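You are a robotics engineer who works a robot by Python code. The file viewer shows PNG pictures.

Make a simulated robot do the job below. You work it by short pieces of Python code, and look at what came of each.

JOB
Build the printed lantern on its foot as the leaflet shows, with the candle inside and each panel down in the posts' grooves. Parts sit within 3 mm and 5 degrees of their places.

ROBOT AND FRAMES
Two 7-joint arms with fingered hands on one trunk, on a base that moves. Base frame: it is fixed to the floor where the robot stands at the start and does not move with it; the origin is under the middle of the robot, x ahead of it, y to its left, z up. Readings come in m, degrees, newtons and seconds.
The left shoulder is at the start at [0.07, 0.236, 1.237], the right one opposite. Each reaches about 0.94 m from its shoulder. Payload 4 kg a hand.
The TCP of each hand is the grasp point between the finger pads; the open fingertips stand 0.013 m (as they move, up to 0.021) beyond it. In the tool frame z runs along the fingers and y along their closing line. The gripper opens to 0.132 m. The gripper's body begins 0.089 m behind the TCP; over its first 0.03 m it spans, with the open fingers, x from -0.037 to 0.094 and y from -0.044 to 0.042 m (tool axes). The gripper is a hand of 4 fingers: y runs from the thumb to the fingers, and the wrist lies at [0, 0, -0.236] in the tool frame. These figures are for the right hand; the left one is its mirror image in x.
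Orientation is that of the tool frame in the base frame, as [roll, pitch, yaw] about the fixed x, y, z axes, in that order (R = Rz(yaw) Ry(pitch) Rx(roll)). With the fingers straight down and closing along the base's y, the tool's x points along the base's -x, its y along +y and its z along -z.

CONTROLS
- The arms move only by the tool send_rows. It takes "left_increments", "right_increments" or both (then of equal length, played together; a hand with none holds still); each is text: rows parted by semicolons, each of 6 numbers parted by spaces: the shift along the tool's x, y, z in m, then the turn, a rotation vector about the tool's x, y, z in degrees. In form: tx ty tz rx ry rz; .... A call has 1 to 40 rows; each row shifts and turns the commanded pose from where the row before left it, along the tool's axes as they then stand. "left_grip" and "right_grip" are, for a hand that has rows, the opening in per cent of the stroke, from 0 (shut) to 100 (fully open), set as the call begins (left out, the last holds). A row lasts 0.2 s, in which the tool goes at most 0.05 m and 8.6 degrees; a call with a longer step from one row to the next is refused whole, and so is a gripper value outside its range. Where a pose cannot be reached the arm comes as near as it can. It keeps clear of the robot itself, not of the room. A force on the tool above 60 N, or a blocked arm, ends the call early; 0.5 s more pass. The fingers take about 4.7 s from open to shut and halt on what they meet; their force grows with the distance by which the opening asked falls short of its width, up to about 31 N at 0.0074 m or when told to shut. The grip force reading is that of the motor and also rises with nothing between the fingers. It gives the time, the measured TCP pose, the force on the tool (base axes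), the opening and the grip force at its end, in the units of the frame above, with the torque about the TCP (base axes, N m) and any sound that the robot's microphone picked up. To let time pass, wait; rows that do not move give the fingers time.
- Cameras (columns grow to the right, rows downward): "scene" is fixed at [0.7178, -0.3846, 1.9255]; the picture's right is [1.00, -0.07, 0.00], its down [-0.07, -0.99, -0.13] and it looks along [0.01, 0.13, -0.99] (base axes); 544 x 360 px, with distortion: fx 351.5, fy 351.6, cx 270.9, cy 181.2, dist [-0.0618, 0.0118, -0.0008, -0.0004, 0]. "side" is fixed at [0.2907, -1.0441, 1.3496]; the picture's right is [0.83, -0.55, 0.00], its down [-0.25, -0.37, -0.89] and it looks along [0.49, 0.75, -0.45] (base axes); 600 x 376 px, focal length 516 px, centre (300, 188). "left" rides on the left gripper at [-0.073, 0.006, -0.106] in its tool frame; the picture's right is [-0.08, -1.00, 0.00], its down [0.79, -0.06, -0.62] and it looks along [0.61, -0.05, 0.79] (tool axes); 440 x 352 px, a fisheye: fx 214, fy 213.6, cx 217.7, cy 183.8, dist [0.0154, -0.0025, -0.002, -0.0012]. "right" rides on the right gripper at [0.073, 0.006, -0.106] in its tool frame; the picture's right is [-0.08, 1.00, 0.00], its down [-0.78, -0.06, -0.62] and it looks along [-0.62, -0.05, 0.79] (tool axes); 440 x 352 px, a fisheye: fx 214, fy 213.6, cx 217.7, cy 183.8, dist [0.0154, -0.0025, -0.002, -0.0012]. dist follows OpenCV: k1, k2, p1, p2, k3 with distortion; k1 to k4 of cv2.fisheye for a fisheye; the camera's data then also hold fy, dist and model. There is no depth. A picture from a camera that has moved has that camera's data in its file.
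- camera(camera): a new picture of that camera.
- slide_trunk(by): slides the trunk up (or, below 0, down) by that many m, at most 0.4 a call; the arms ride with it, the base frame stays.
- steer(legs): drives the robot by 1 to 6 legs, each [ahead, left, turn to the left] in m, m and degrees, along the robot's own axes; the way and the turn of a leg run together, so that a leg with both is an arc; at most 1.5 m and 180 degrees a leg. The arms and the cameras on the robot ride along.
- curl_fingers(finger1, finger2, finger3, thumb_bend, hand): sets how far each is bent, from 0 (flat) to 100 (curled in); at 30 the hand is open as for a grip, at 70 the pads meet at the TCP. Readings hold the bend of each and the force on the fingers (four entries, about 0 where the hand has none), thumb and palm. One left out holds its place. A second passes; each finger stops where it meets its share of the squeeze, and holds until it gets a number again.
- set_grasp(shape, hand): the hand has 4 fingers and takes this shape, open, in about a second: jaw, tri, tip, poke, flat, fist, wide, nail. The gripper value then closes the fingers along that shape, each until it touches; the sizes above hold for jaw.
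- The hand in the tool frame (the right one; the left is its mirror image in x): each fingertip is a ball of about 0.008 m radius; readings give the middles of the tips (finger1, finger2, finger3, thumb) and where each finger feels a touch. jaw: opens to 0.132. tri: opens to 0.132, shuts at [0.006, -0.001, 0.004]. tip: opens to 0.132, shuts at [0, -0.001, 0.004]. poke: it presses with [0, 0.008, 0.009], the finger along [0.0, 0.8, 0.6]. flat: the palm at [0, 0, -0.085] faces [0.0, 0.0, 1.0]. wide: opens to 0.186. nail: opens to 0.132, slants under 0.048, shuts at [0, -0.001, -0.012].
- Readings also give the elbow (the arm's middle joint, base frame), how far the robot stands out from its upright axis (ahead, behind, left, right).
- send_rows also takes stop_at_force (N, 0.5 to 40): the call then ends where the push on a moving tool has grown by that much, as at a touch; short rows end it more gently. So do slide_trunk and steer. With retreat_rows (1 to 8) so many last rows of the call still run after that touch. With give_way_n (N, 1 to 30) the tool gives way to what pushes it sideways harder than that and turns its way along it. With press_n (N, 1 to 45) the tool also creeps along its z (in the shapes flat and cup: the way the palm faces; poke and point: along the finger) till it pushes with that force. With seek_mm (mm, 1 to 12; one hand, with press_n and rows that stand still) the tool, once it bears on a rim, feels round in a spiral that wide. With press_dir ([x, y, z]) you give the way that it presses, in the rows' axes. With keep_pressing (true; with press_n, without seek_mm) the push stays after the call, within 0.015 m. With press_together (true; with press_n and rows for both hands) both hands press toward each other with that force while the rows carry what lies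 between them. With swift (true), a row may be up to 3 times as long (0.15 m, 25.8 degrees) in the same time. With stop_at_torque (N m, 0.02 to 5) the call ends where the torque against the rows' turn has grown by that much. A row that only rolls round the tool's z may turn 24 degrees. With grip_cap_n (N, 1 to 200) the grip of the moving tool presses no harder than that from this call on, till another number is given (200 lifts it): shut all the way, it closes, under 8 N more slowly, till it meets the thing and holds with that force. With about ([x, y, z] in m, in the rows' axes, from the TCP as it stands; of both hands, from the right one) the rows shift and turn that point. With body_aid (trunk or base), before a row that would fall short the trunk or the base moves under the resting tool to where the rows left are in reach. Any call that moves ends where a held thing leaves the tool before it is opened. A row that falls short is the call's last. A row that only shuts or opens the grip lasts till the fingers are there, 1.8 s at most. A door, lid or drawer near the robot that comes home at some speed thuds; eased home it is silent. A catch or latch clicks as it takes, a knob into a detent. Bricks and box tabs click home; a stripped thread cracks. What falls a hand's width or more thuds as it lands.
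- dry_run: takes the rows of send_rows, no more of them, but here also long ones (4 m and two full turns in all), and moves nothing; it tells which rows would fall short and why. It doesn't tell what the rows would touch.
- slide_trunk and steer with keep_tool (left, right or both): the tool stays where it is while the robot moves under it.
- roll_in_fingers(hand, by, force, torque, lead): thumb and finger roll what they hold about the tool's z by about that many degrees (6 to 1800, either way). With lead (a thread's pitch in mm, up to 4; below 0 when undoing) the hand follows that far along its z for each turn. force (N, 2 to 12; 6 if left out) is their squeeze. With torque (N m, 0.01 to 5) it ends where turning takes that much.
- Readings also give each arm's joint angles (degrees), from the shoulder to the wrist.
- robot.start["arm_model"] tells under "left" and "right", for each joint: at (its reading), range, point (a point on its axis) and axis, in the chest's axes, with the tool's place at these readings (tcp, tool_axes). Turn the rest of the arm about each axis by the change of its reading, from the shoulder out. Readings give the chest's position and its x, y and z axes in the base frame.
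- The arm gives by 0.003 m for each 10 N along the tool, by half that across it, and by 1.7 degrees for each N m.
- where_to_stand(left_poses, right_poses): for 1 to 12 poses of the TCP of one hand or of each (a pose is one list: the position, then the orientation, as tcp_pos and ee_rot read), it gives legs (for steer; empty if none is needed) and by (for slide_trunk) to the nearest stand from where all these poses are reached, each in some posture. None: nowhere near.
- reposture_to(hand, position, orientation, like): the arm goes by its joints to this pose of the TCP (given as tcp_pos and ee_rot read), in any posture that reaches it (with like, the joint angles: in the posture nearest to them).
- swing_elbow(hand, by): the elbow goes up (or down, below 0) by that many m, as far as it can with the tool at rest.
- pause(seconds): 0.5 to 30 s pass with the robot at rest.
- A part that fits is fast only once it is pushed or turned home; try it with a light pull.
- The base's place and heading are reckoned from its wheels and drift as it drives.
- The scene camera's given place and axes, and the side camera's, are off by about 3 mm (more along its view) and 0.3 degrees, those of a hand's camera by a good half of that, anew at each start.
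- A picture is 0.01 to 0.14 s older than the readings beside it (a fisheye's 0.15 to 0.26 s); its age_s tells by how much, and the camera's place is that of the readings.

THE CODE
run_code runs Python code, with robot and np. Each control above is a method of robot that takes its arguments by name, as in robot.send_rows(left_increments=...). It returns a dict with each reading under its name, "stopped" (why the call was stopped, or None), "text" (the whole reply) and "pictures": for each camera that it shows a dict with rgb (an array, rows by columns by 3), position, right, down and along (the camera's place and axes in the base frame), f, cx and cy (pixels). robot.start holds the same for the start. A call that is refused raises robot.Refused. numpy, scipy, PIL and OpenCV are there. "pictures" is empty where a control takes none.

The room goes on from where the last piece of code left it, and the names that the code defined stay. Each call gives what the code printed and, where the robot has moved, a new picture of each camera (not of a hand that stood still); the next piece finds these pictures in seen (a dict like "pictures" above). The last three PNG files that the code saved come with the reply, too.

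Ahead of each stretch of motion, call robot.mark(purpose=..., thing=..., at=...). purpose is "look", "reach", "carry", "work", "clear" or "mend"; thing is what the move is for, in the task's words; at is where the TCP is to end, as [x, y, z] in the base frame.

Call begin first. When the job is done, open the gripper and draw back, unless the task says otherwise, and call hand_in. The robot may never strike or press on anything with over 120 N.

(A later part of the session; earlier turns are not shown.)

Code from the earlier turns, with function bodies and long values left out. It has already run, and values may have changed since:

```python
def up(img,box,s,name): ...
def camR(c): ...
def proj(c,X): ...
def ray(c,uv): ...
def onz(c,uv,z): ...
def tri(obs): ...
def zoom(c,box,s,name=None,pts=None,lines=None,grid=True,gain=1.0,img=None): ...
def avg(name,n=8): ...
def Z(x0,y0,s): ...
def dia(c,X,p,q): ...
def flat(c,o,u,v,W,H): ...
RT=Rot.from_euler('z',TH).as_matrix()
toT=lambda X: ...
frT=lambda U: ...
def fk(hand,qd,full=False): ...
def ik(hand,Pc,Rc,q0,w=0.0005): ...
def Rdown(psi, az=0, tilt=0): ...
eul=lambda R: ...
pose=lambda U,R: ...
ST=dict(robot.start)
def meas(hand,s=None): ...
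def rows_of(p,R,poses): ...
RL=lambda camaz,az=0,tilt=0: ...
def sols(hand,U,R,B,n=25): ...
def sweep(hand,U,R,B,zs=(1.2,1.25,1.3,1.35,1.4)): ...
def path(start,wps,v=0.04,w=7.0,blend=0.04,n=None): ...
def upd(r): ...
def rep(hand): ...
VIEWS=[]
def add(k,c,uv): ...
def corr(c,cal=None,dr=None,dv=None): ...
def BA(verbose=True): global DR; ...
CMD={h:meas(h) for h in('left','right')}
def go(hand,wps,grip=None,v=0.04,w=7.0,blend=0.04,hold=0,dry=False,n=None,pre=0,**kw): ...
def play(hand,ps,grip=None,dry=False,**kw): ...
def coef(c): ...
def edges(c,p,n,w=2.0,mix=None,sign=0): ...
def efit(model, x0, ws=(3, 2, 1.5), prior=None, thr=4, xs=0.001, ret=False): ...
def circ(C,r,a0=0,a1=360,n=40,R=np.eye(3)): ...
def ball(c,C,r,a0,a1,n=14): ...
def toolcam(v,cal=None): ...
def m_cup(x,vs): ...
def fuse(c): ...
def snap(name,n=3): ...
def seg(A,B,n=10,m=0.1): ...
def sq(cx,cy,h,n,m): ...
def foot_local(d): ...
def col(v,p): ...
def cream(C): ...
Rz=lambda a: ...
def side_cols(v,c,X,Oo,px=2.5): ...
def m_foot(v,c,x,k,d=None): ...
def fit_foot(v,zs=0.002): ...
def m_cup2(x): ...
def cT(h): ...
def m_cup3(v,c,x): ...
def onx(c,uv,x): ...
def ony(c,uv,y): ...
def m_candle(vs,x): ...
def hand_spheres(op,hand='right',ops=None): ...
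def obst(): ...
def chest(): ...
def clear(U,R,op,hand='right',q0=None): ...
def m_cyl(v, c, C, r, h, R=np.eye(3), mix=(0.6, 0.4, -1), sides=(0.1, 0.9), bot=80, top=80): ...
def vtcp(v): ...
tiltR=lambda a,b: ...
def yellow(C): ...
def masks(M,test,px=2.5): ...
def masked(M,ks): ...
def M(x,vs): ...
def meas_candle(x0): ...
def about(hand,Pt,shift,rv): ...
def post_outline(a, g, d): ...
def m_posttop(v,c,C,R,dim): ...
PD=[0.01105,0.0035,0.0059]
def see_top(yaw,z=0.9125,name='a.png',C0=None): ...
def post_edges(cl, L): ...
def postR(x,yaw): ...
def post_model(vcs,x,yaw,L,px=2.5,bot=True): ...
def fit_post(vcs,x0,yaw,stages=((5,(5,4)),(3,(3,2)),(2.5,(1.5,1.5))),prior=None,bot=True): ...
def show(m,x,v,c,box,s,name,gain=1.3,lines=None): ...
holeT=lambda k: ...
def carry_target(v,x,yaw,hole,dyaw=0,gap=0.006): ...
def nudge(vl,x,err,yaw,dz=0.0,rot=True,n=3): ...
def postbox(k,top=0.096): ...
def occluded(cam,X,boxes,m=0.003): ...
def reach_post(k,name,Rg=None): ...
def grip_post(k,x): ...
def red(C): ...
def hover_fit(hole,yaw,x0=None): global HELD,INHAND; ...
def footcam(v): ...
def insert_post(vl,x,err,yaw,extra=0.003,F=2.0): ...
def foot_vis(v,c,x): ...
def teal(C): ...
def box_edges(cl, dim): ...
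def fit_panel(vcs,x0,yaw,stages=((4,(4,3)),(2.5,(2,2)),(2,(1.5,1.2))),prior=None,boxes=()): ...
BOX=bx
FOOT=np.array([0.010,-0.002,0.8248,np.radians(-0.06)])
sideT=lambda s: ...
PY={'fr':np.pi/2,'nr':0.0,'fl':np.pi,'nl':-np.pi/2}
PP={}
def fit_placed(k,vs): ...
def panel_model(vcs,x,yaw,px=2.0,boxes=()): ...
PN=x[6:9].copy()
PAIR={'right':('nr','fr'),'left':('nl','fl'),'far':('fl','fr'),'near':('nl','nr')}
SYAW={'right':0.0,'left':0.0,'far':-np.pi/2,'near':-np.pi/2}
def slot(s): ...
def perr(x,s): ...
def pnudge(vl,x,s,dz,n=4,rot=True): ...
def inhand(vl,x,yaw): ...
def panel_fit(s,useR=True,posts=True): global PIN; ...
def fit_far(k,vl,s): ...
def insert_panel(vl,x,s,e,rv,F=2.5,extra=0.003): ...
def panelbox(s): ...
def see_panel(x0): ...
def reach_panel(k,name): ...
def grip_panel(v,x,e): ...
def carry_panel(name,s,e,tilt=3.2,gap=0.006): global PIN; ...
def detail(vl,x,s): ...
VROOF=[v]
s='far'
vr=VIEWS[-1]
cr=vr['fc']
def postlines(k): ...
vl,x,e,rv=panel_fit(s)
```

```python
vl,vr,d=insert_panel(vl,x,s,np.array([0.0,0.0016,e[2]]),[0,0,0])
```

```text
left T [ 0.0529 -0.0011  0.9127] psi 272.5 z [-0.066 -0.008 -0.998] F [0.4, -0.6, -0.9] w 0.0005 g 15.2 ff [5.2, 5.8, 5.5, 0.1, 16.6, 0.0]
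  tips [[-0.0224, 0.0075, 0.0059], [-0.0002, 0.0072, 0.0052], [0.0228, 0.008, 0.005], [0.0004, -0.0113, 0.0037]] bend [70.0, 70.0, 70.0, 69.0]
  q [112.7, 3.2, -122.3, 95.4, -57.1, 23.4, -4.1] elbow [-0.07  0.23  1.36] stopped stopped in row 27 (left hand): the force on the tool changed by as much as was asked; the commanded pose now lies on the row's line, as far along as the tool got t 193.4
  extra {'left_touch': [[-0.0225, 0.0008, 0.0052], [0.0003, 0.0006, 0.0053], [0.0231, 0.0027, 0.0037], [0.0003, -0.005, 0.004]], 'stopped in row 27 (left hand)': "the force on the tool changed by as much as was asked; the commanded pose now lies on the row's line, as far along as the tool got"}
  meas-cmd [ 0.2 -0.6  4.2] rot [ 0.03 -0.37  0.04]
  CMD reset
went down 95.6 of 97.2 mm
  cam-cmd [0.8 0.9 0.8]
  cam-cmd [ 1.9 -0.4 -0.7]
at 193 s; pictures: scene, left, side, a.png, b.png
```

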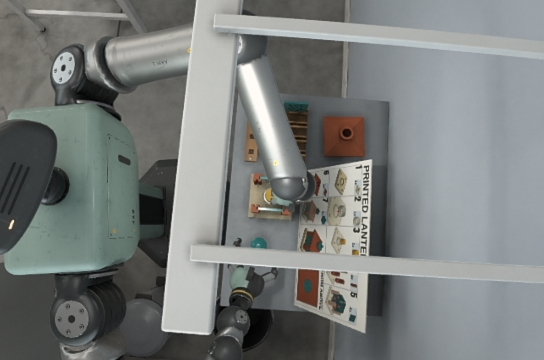

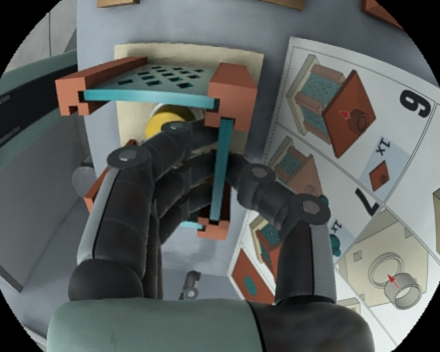

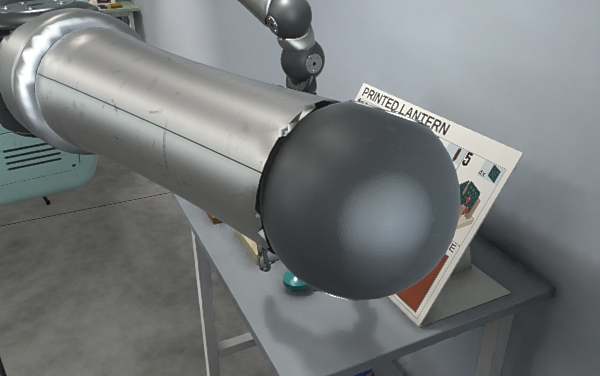

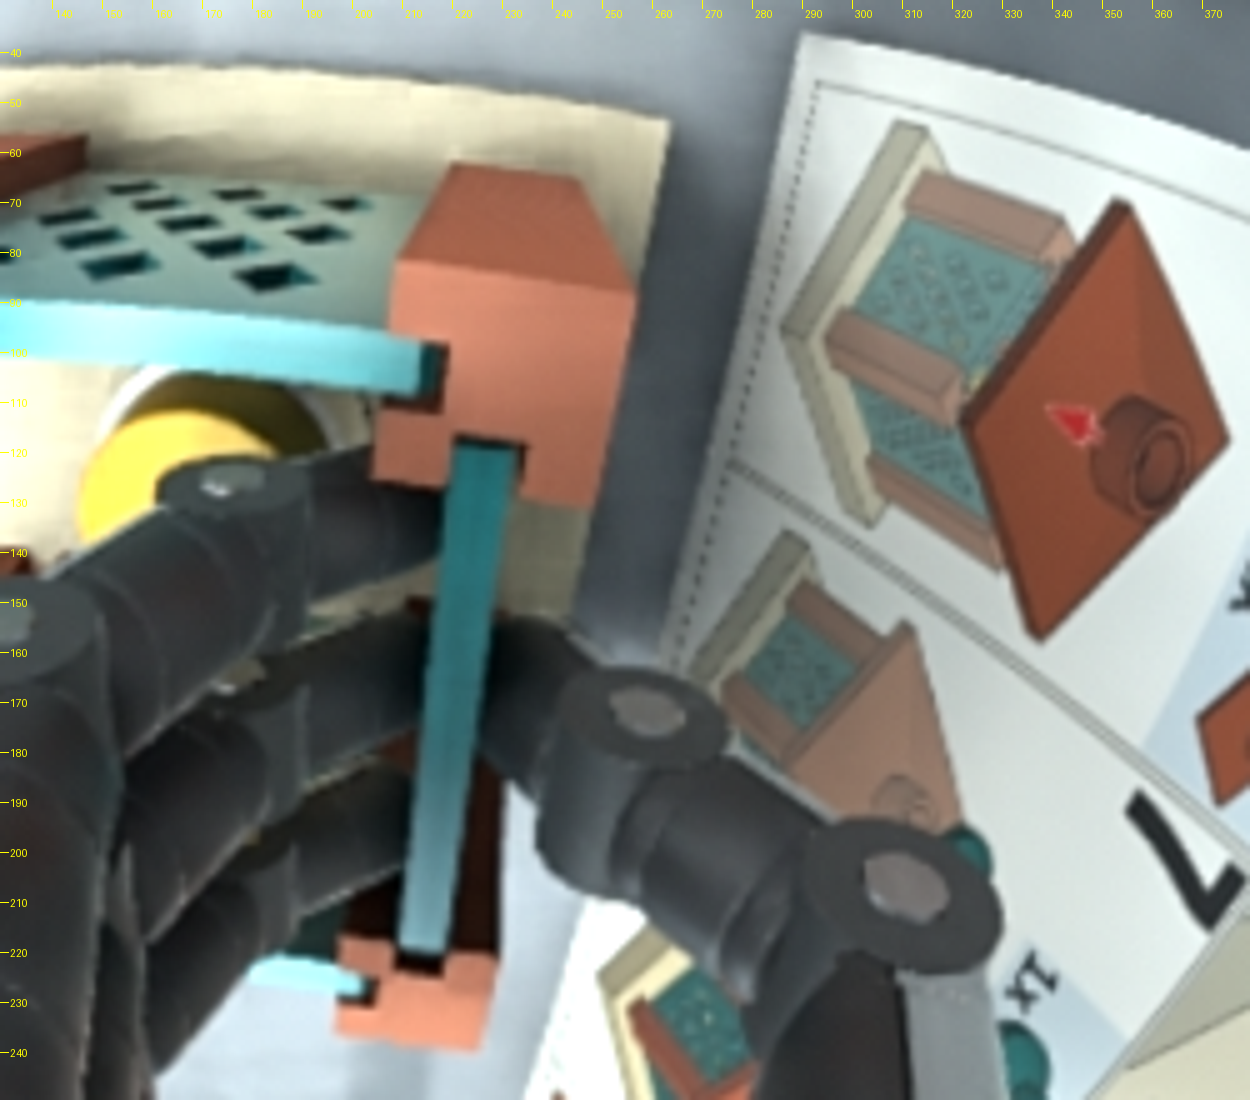

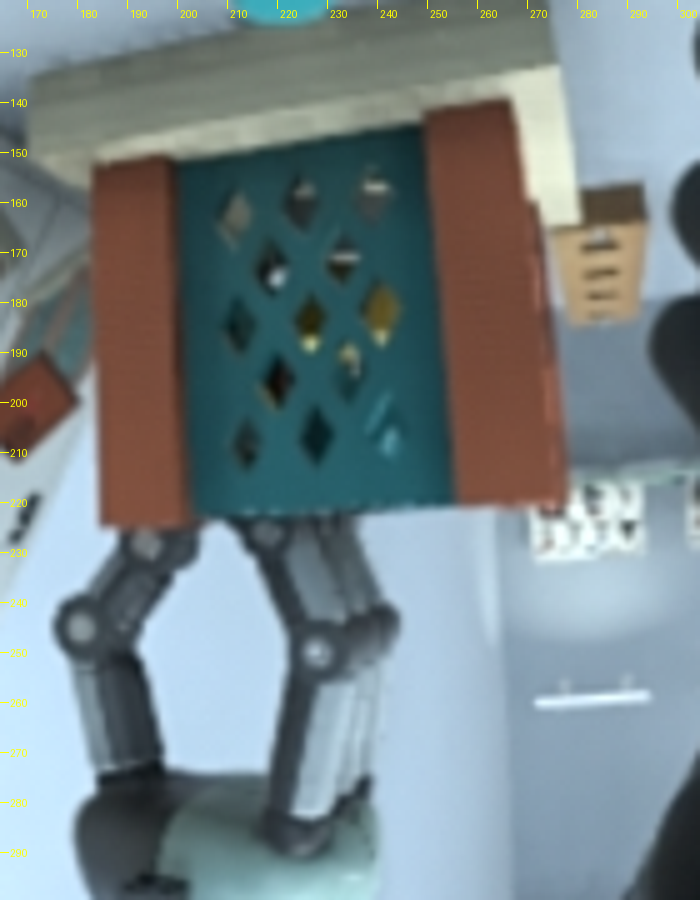

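```python
BOX.append(panelbox('far'))
v,x,e=reach_panel(3,'fourth panel'); VROOF.append(v)
```

```text
left T [ 5.190e-02 -8.000e-04  9.112e-01] psi 272.6 z [-0.066 -0.012 -0.998] F [0.3, 0.1, 0.8] w 0.0249 g 0.0 ff [0.0, 0.0, 0.0, 0.1, 0.0, 0.0]
  tips [[-0.0226, 0.0201, 0.0041], [-0.0004, 0.0201, 0.005], [0.0228, 0.0208, 0.0054], [-0.0002, -0.0216, 0.0029]] bend [63.0, 63.0, 63.0, 62.0]
  q [112.7, 3.3, -122.3, 95.5, -57.1, 23.4, -4.1] elbow [-0.07  0.22  1.36] stopped None t 194.8
  extra {'left_mean force': [-0.16, -0.26, 0.06], 'right_mean force': [-0.09, 0.0, -0.13]}
  meas-cmd [-1.1  0.4 -1.5] rot [-0.17 -0.38  0.15]
left T [0.064  0.2824 0.894 ] psi 359.8 z [ 0.002 -0.002 -1.   ] F [0.0, 0.1, 0.3] w 0.0238 g 0.0 ff [0.0, 0.0, 0.0, 0.1, 0.0, 0.1]
  tips [[-0.0226, 0.0201, 0.0041], [-0.0004, 0.0201, 0.005], [0.0228, 0.0208, 0.0054], [-0.0005, -0.0213, 0.0037]] bend [63.0, 63.0, 63.0, 63.0]
  q [111.0, 40.5, -127.2, 100.4, -64.3, 11.3, 49.1] elbow [-0.16  0.43  1.32] stopped None t 199.1
  meas-cmd [-2.   1.4  1.3] rot [-0.1 -0.1  0.2]
  cam-cmd [-0.1  1.3  0.3]
panel top [ 65.8 280.7 898.6] tilt/yaw [0.3 0.  0.3] bottom [ 65.7 281.1 805.9] [] rms 0.32 118 [0.1 0.  0.2 0.9 0.6 1.1]
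in tool [ 0.8  1.8 -5. ]
at 199 s; pictures: scene, left, side, c.png
```

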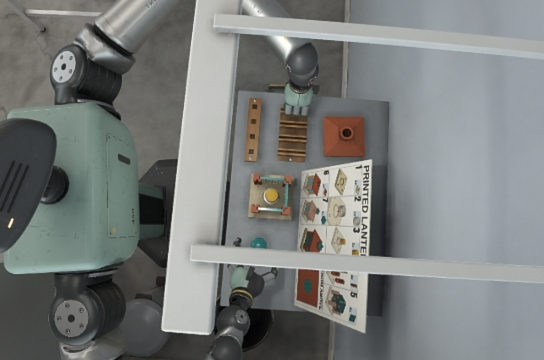

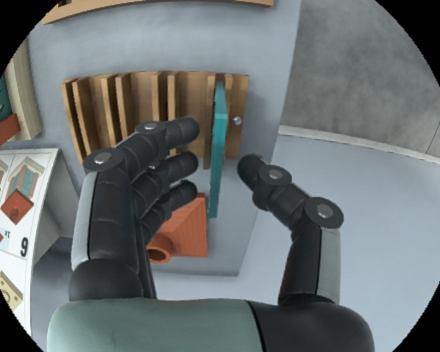

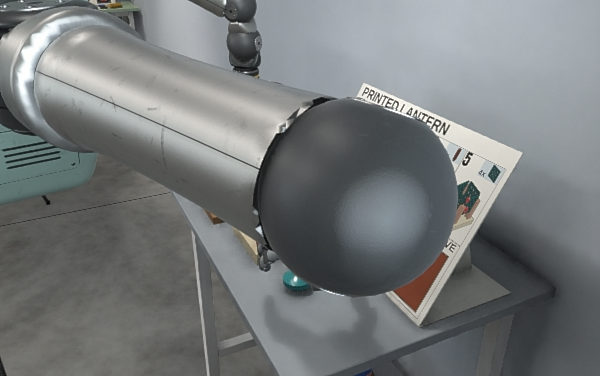

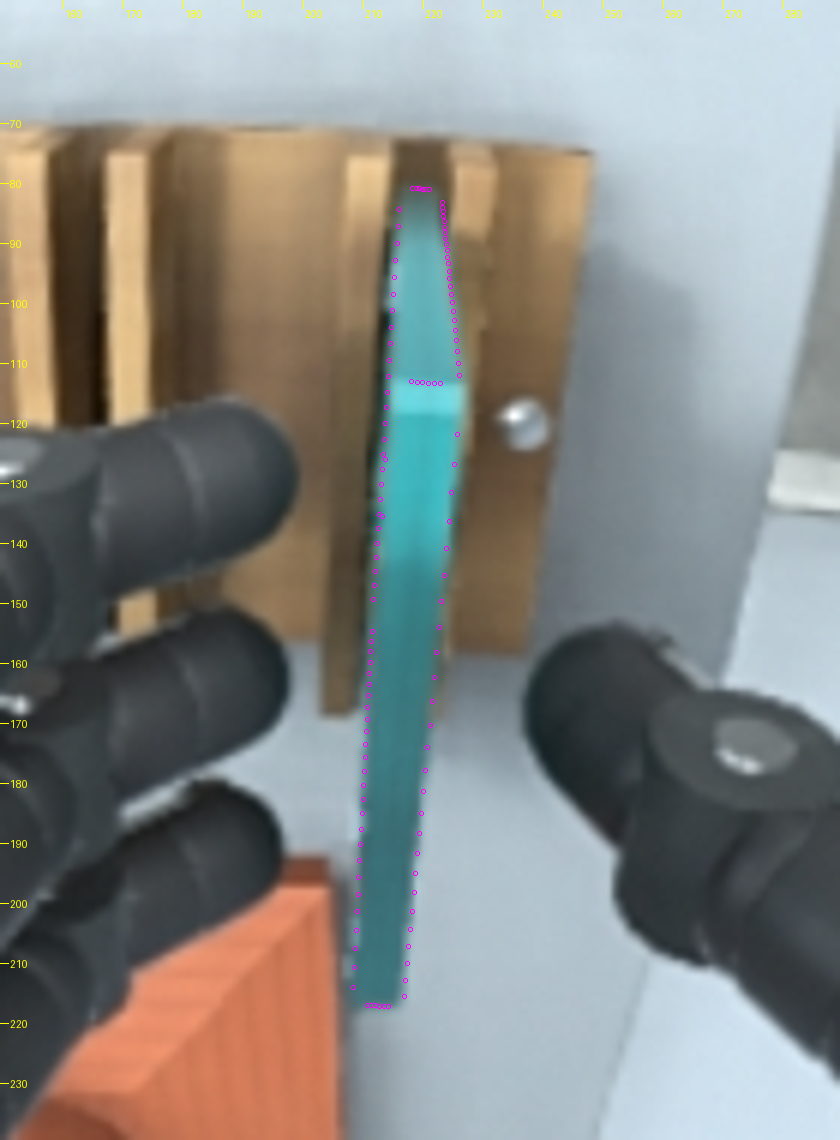

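```python
go('left',[(cT('left')+vtcp(v)[1]@np.array([0,0.0018,0]),CMD['left'][1])],n=1,hold=4,grip=0,grip_cap_n=15)
v,x,e=see_panel(list(x[:3])+[0,0,0]); VROOF.append(v)
assert ST['left_grip_force']>10 if 'left_grip_force' in ST else True
assert abs(e[0])<0.002 and -0.009<e[2]<-0.003
s='near'
robot.mark(purpose='carry',thing='fourth panel',at=[float(t) for t in frT(sideT(s)+[0,0,0.089])])
u0=cT('left'); R0=CMD['left'][1]; Rt=Rz(SYAW[s]+np.radians(1.0))@tiltR(np.radians(-3.8),0)@RT.T@RL(180); PIN=(np.array([e[0],0.0,e[2]]),Rt.T@Rz(SYAW[s]))
uh=sideT(s)+[0,0.001,0.096+PN[2]+0.006]-Rt@PIN[0]; Rh=RT@Rt; zc=uh[2]+0.012
go('left',[([u0[0],u0[1],0.94],R0),([u0[0],u0[1],zc],R0),([uh[0],uh[1],zc],Rh),(uh,Rh)],v=0.026,w=8,blend=0.035)
vl,x,e,rv=panel_fit(s); xx=fit_far('nr',vl,s)
```

```text
left T [0.0659 0.2791 0.894 ] psi 359.7 z [ 0.002 -0.002 -1.   ] F [0.6, 0.2, 0.2] w 0.0027 g 13.1 ff [0.3, 0.3, 0.8, 0.1, 1.6, 0.1]
  tips [[-0.0228, 0.01, 0.005], [-0.0007, 0.0087, 0.0058], [0.0227, 0.0084, 0.0046], [0.0003, -0.013, 0.0035]] bend [69.0, 69.0, 70.0, 69.0]
  q [110.9, 40.3, -127.0, 100.4, -64.3, 11.3, 49.3] elbow [-0.15  0.43  1.32] stopped None t 200.6
  extra {'left_mean force': [-0.03, -0.12, 0.12], 'left_touch': [[-0.023, 0.0016, 0.0049], [-0.0006, 0.0016, 0.006], [0.023, 0.0006, 0.0053], [0.0002, -0.0038, 0.004]], 'right_mean force': [-0.08, 0.18, -0.2]}
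  meas-cmd [-0.1 -0.1  1.3] rot [-0.1 -0.1  0.1]
  cam-cmd [1.  0.9 1.4]
panel top [ 67.  279.7 898.5] tilt/yaw [ 1.5 -0.  -0. ] bottom [ 67.  282.  805.8] [] rms 0.50 123 [0.1 0.1 0.2 1.2 0.5 1.2]
in tool [ 0.4 -0.1 -4.3]
left T [-0.0351 -0.0016  1.015 ] psi 271.3 z [-0.061 -0.001 -0.998] F [0.8, 0.3, -0.4] w 0.0009 g 15.2 ff [5.1, 6.0, 4.4, 0.0, 15.5, 0.0]
  tips [[-0.0232, 0.0076, 0.0051], [-0.0002, 0.0088, 0.0059], [0.0226, 0.0097, 0.0047], [-0.0002, -0.0097, 0.0049]] bend [70.0, 70.0, 70.0, 70.0]
  q [123.8, 10.8, -109.8, 115.1, -63.5, 28.0, 7.6] elbow [-0.11  0.26  1.42] stopped None t 205.0
  extra {'left_touch': [[-0.0233, 0.0013, 0.0047], [0.0007, 0.0019, 0.0044], [0.0222, 0.0028, 0.0041], [-0.0006, -0.0027, 0.004]]}
  meas-cmd [-0.8 -1.  -0.1] rot [ 0.01 -0.3   0.3 ]
  cam-cmd [-0.4 -0.5  0.2]
  cam-cmd [0.1 0.7 0.4]
foot [ 0.0088 -0.0019  0.823 ] yaw -0.07 rms 0.21 46 [0.12 0.1  0.75 2.14]
rightcam shift [-0.1  0.1  1.   0. ] 0.17 40
panel top [-43.8   1.6 200.4] tilt/yaw [1.5 0.8 0.2] bottom [-45.    4.1 107.7] [] rms 0.46 100 [0.  0.1 0.2 1.6 2.5 1.5]
panel top [-43.5  -3.1 184.9] tilt/yaw [3.1 1.3 0. ] bottom [-45.5   1.9  92.4] [] rms 0.35 167 [0.  0.2 0.4 1.8 1.  1.2]
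nl post top [-44.2  44.1  95.7] tilt/yaw [-0.   0.   0.4] L 97.8 shoulder [-44.2  44.   -2.1] rms 0.19 100 [0.  0.1 0.4 0.6 0.5 6.9]
in hand [ 3.6 -0.3  7.3]
BOTTOM - slot [-1.4  1.2 -3.4] rot [ 3.1  1.3 -0. ]
far post not seen
at 205 s; pictures: scene, left, side, c.png, a.png, b.png
```

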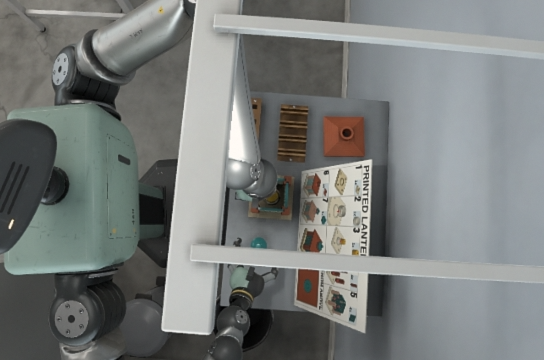

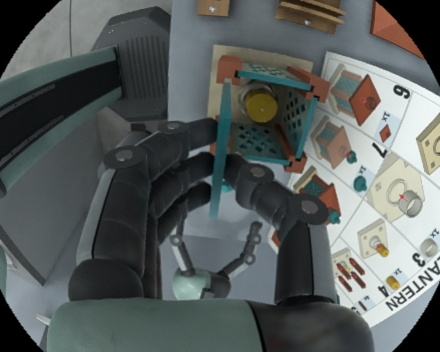

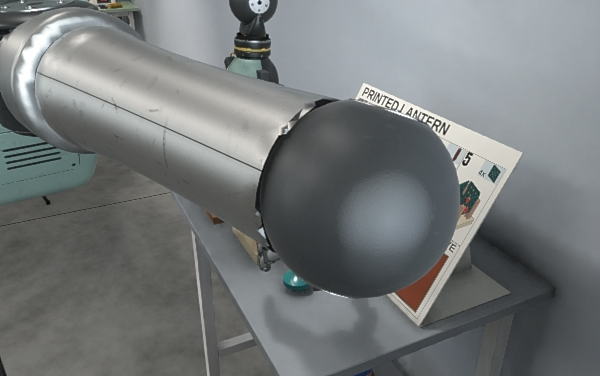

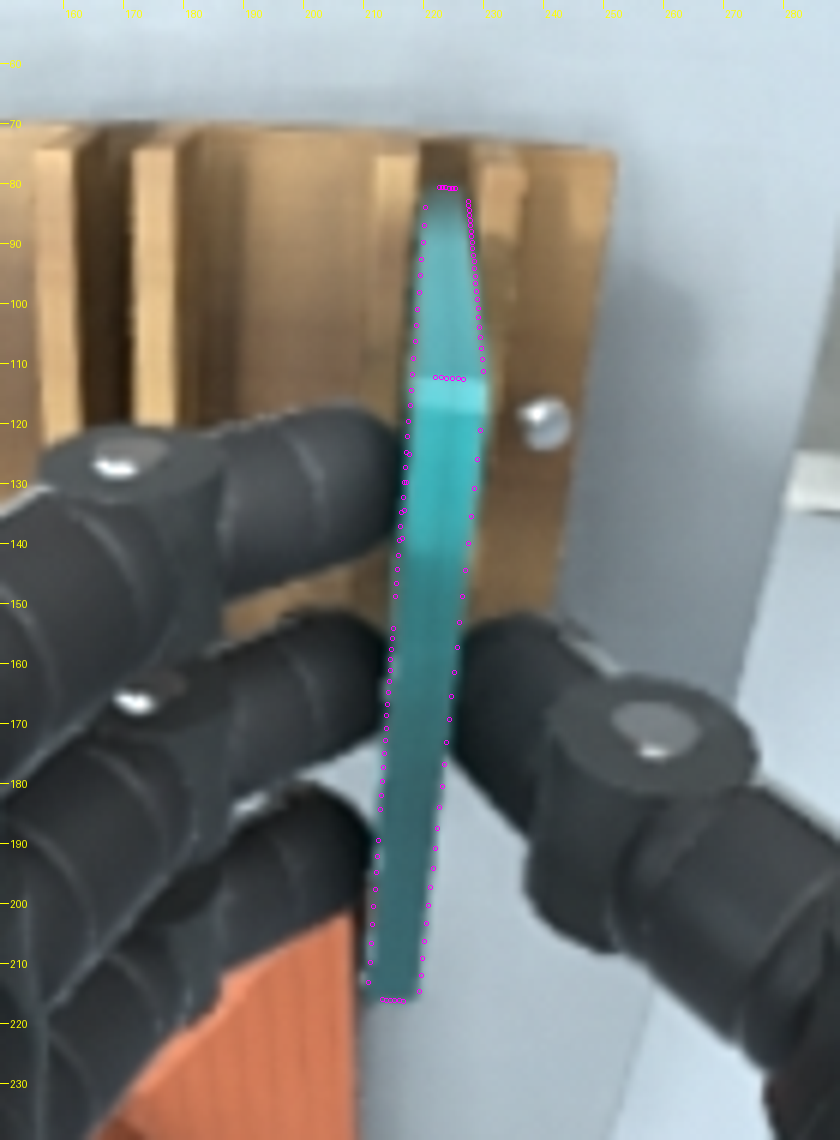

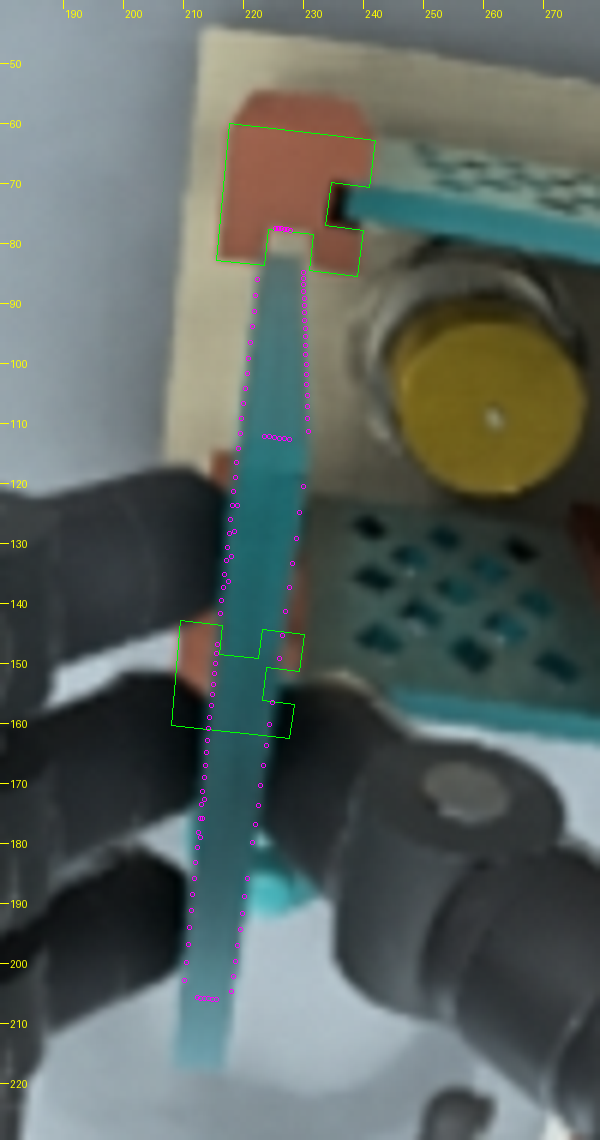

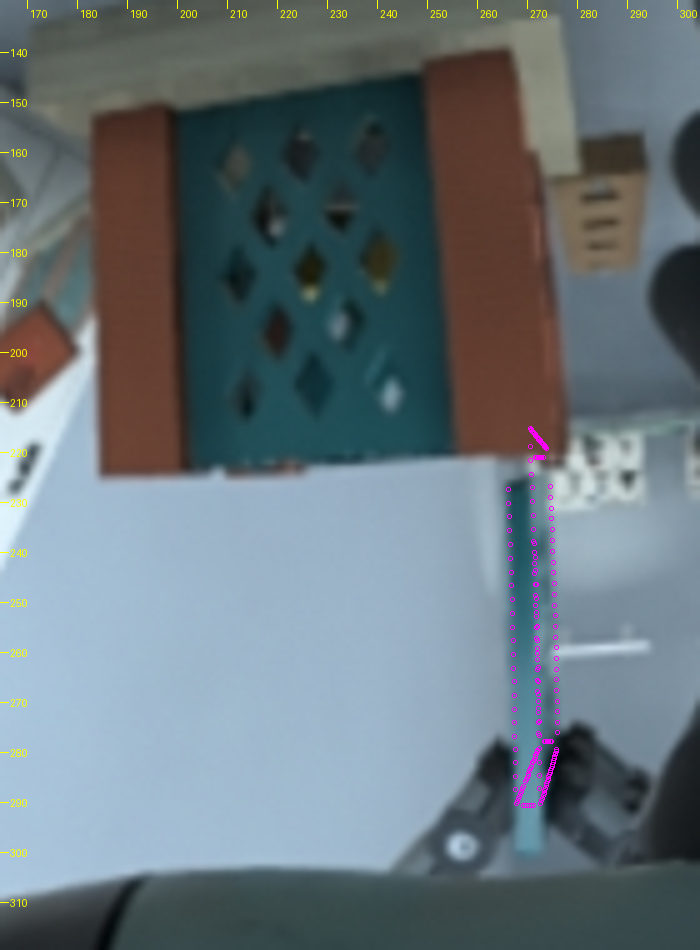

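```python
def panel_fit2(s,ein=(0.0006,0,-0.0046)):
    global PIN
    vl,vr=snap('left'),snap('right'); cl,cr=footcam(vl),footcam(vr); vl['held']=True
    pt,Rt=vtcp(vl); F=Rz(vl['foot'][3]); x0=np.r_[F.T@(pt+Rt@np.array(ein)-vl['foot'][:3]),0,0.01,0]
    zk=(pt+Rt@np.array(ein))[2]-FOOT[2]
    pr=lambda x:[x[3]/0.002,(x[2]-x0[2])/0.0005,(x[1]-x0[1])/0.0005]
    x,m=fit_panel([(vl,cl)],x0,SYAW[s],stages=((3,(2,2)),(2,(1.5,1.2))),prior=pr)
    x,m=fit_panel([(vl,cl),(vr,cr)],x,SYAW[s],stages=((3,(2,2)),(2,(1.5,1.2))),prior=pr)
    k=PAIR[s][0]; PP[k],_=fit_placed(k,[vl])
    PIN=inhand(vl,x,SYAW[s]); print('in hand',(PIN[0]*1e3).round(1),'z by kinematics',zk)
    show(m,x,vl,cl,(180,40,280,230),6,'c.png',lines=[np.c_[post_outline(*PD)[list(range(12))+[0]],np.zeros(13)]@postR(PP[k],PY[k]).T+PP[k][:3] for k in PAIR[s]])
    zoom(cr,(235,195,305,310),9,'b.png',pts=np.vstack([e[2] for e in m(x) if e[0] is vr]),lines=postlines('nr'))
    return (vl,x)+perr(x,s)
vl,x,e,rv=panel_fit2(s); detail(vl,x,s)
```

```text
cam-cmd [-0.4 -0.5  0.2]
  cam-cmd [0.1 0.7 0.4]
foot [ 0.0088 -0.0019  0.823 ] yaw -0.07 rms 0.21 46 [0.12 0.1  0.76 2.14]
rightcam shift [-0.1  0.1  1.   0. ] 0.17 40
panel top [-43.8   0.6 198.1] tilt/yaw [-0.7  0.7  0.2] bottom [-44.9  -0.6 105.5] [] rms 0.25 115 [0.  0.1 0.2 1.5 1.5 1.3]
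panel top [-43.7   0.2 197. ] tilt/yaw [-0.7  0.7  0.3] bottom [-44.8  -0.9 104.4] [] rms 0.36 199 [0.  0.1 0.1 1.6 1.2 1. ]
nl post top [-44.2  44.   95.3] tilt/yaw [-0.   0.   0.6] L 97.8 shoulder [-44.2  44.   -2.5] rms 0.22 100 [0.  0.1 0.7 0.8 0.5 7. ]
in hand [ 0.3  0.6 -4.9] z by kinematics 0.19498571772662565
BOTTOM - slot [-0.6 -1.6  8.8] rot [-0.7  0.7  0.2]
at 205 s; pictures: c.png, b.png, a.png
```

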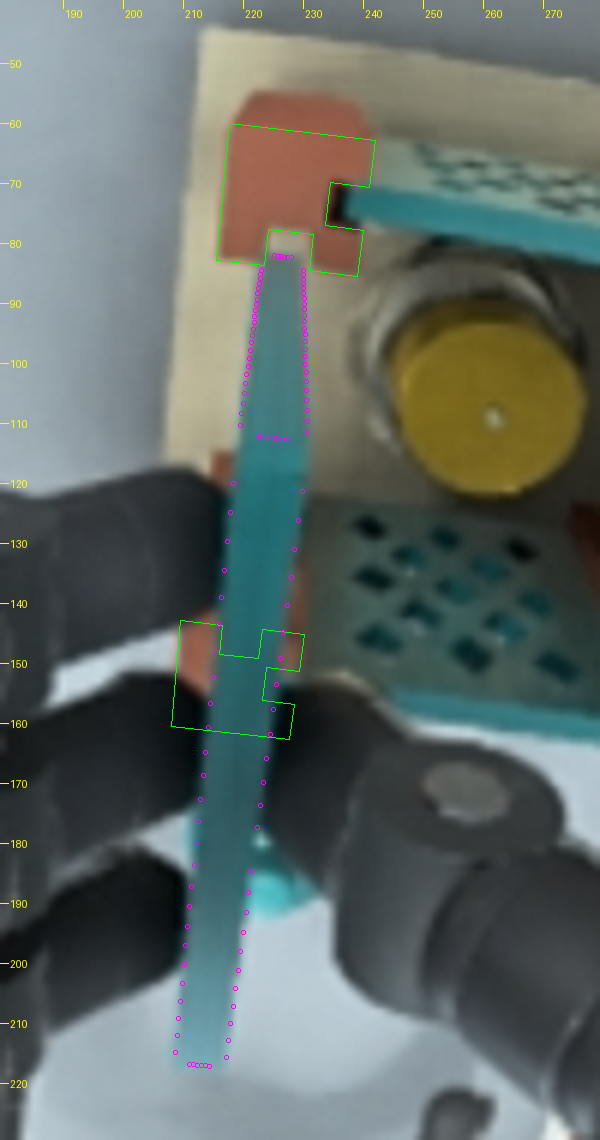

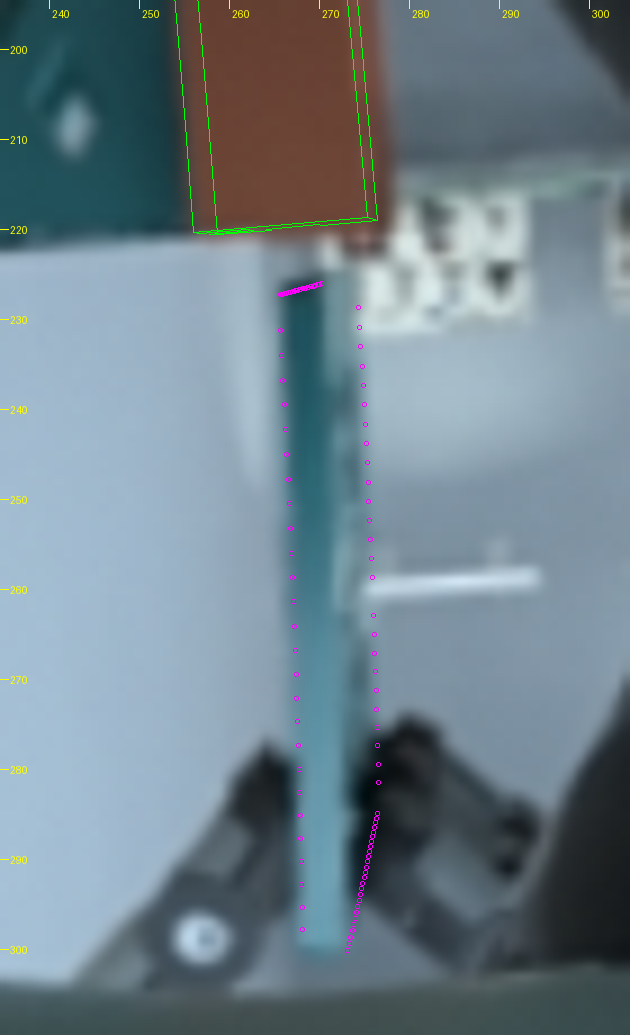

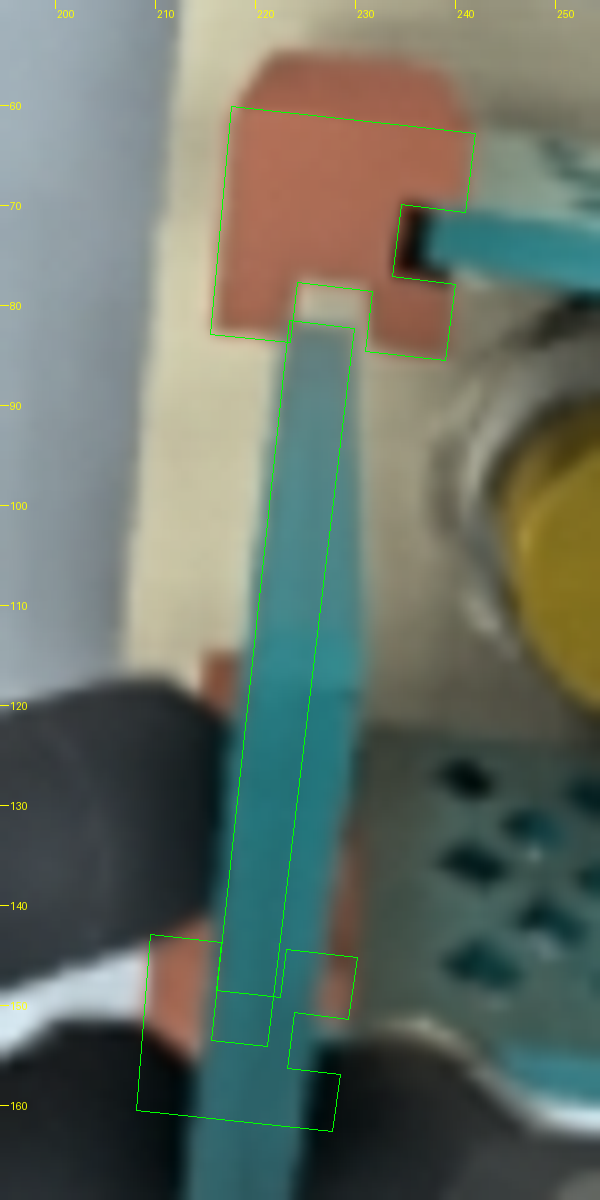

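```python
R=postR(x,SYAW[s]); pb=vl['foot'][:3]+x[:3]-PN[2]*R[:,2]+(cT('left')-vtcp(vl)[0])
u1,R1=about('left',pb,np.array([0.0006,0.0009,-0.0045]),-rv*[0.6,1,0])
play('left',path(CMD['left'],[(frT(u1),R1)],n=3))
vl,x,e,rv=panel_fit2(s); detail(vl,x,s)
```

```text
left T [-3.48e-02 -1.00e-04  1.01e+00] psi 271.2 z [-0.056  0.001 -0.998] F [0.3, 0.1, -0.9] w 0.0006 g 14.6 ff [5.0, 6.3, 4.0, 0.0, 15.1, 0.0]
  tips [[-0.0227, 0.0071, 0.0052], [-0.0002, 0.0088, 0.0059], [0.0226, 0.0097, 0.0047], [-0.0002, -0.0097, 0.0049]] bend [70.0, 70.0, 70.0, 70.0]
  q [123.4, 11.0, -110.0, 115.9, -63.3, 26.7, 8.1] elbow [-0.11  0.26  1.42] stopped None t 206.6
  extra {'left_touch': [[-0.0229, 0.0024, 0.0039], [-0.0001, 0.0017, 0.005], [0.0229, 0.0034, 0.0055], [-0.001, -0.0043, 0.0036]]}
  meas-cmd [-0.1  0.2 -0.7] rot [-0.3   0.06  0.2 ]
  cam-cmd [ 0.8  1.4 -1.4]
  cam-cmd [-0.   0.5  0.4]
foot [ 9.300e-03 -7.000e-04  8.248e-01] yaw -0.16 rms 0.23 46 [0.13 0.1  0.75 2.19]
rightcam shift [-0.   0.1  1.   0. ] 0.18 40
panel top [-43.3   0.6 191. ] tilt/yaw [0.5 0.5 0.2] bottom [-44.1   1.5  98.3] [] rms 0.55 117 [0.  0.1 0.2 1.7 1.2 1.4]
panel top [-43.2   0.  189.4] tilt/yaw [ 0.2  0.8 -0.2] bottom [-44.5   0.4  96.8] [] rms 0.68 197 [0.  0.1 0.2 3.9 1.2 1.1]
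nl post top [-44.1  44.   95.8] tilt/yaw [-0.   0.  -0.4] L 97.8 shoulder [-44.1  44.   -2. ] rms 0.18 98 [0.  0.1 0.3 0.6 0.5 7.1]
in hand [ 0.8  0.  -4.4] z by kinematics 0.1895805229738179
BOTTOM - slot [-0.3 -0.3  1. ] rot [ 0.2  0.8 -0.1]
at 207 s; pictures: scene, left, side, c.png, b.png, a.png
```

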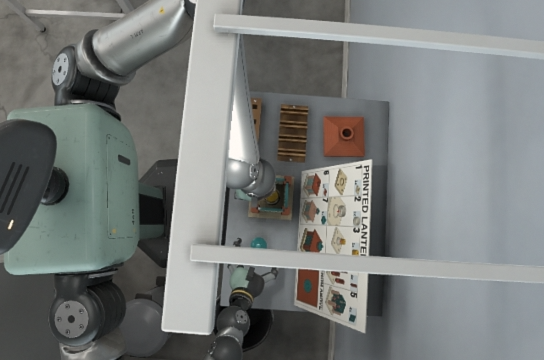

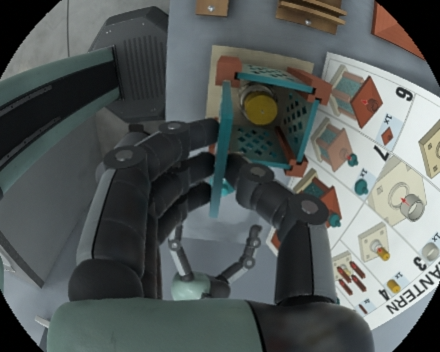

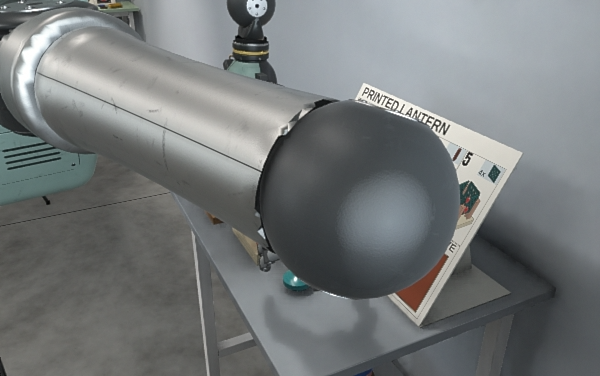

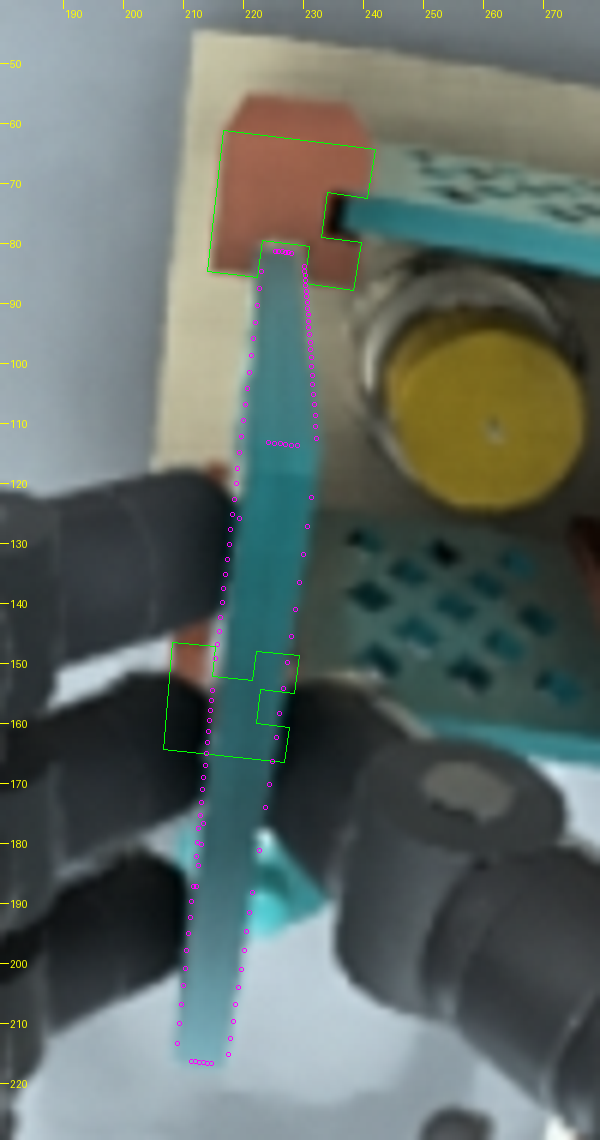

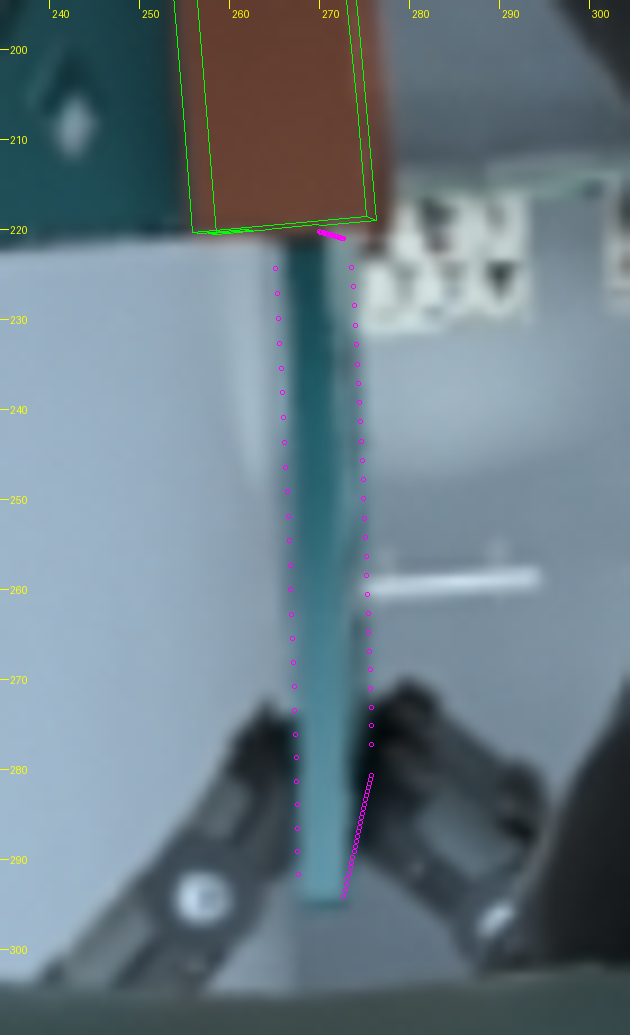

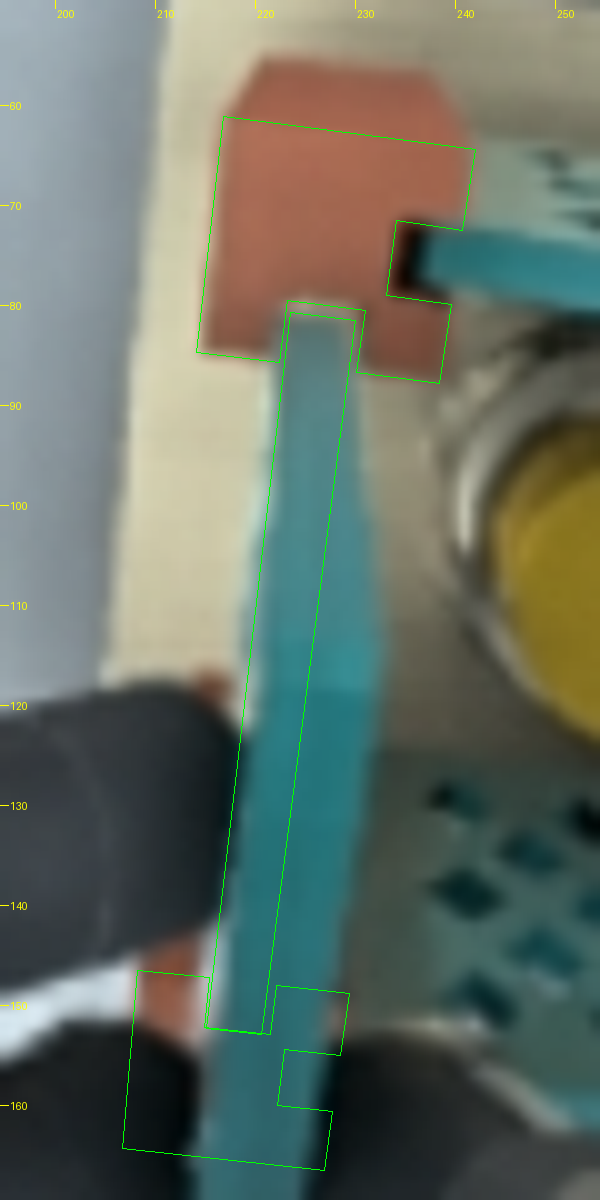

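```python
vl,vr,d=insert_panel(vl,x,s,np.array([-0.0006,0.0,0.0015]),[0,0,0])
```

```text
left T [-3.320e-02  1.000e-04  9.147e-01] psi 271.4 z [-0.046  0.006 -0.999] F [-0.3, -0.9, -0.4] w 0.0002 g 15.1 ff [4.5, 7.2, 4.0, 0.0, 15.4, 0.0]
  tips [[-0.0227, 0.0071, 0.0052], [0.0003, 0.008, 0.0048], [0.0233, 0.0072, 0.0051], [0.0002, -0.0115, 0.0034]] bend [70.0, 70.0, 70.0, 70.0]
  q [113.5, 7.2, -117.2, 114.1, -59.1, 14.6, 7.9] elbow [-0.08  0.25  1.36] stopped stopped in row 28 (left hand): the force on the tool changed by as much as was asked; the commanded pose now lies on the row's line, as far along as the tool got t 212.7
  extra {'left_touch': [[-0.0231, 0.0008, 0.0039], [0.0001, 0.0024, 0.0049], [0.0231, 0.0017, 0.0047], [-0.0001, -0.0038, 0.0034]], 'stopped in row 28 (left hand)': "the force on the tool changed by as much as was asked; the commanded pose now lies on the row's line, as far along as the tool got"}
  meas-cmd [0.9 0.4 4.5] rot [ 0.01 -0.54  0.39]
  CMD reset
went down 95.3 of 97.5 mm
  cam-cmd [ 0.9 -0.3 -0.5]
  cam-cmd [ 1.2  1.  -1.3]
at 213 s; pictures: scene, left, side, a.png, b.png
```

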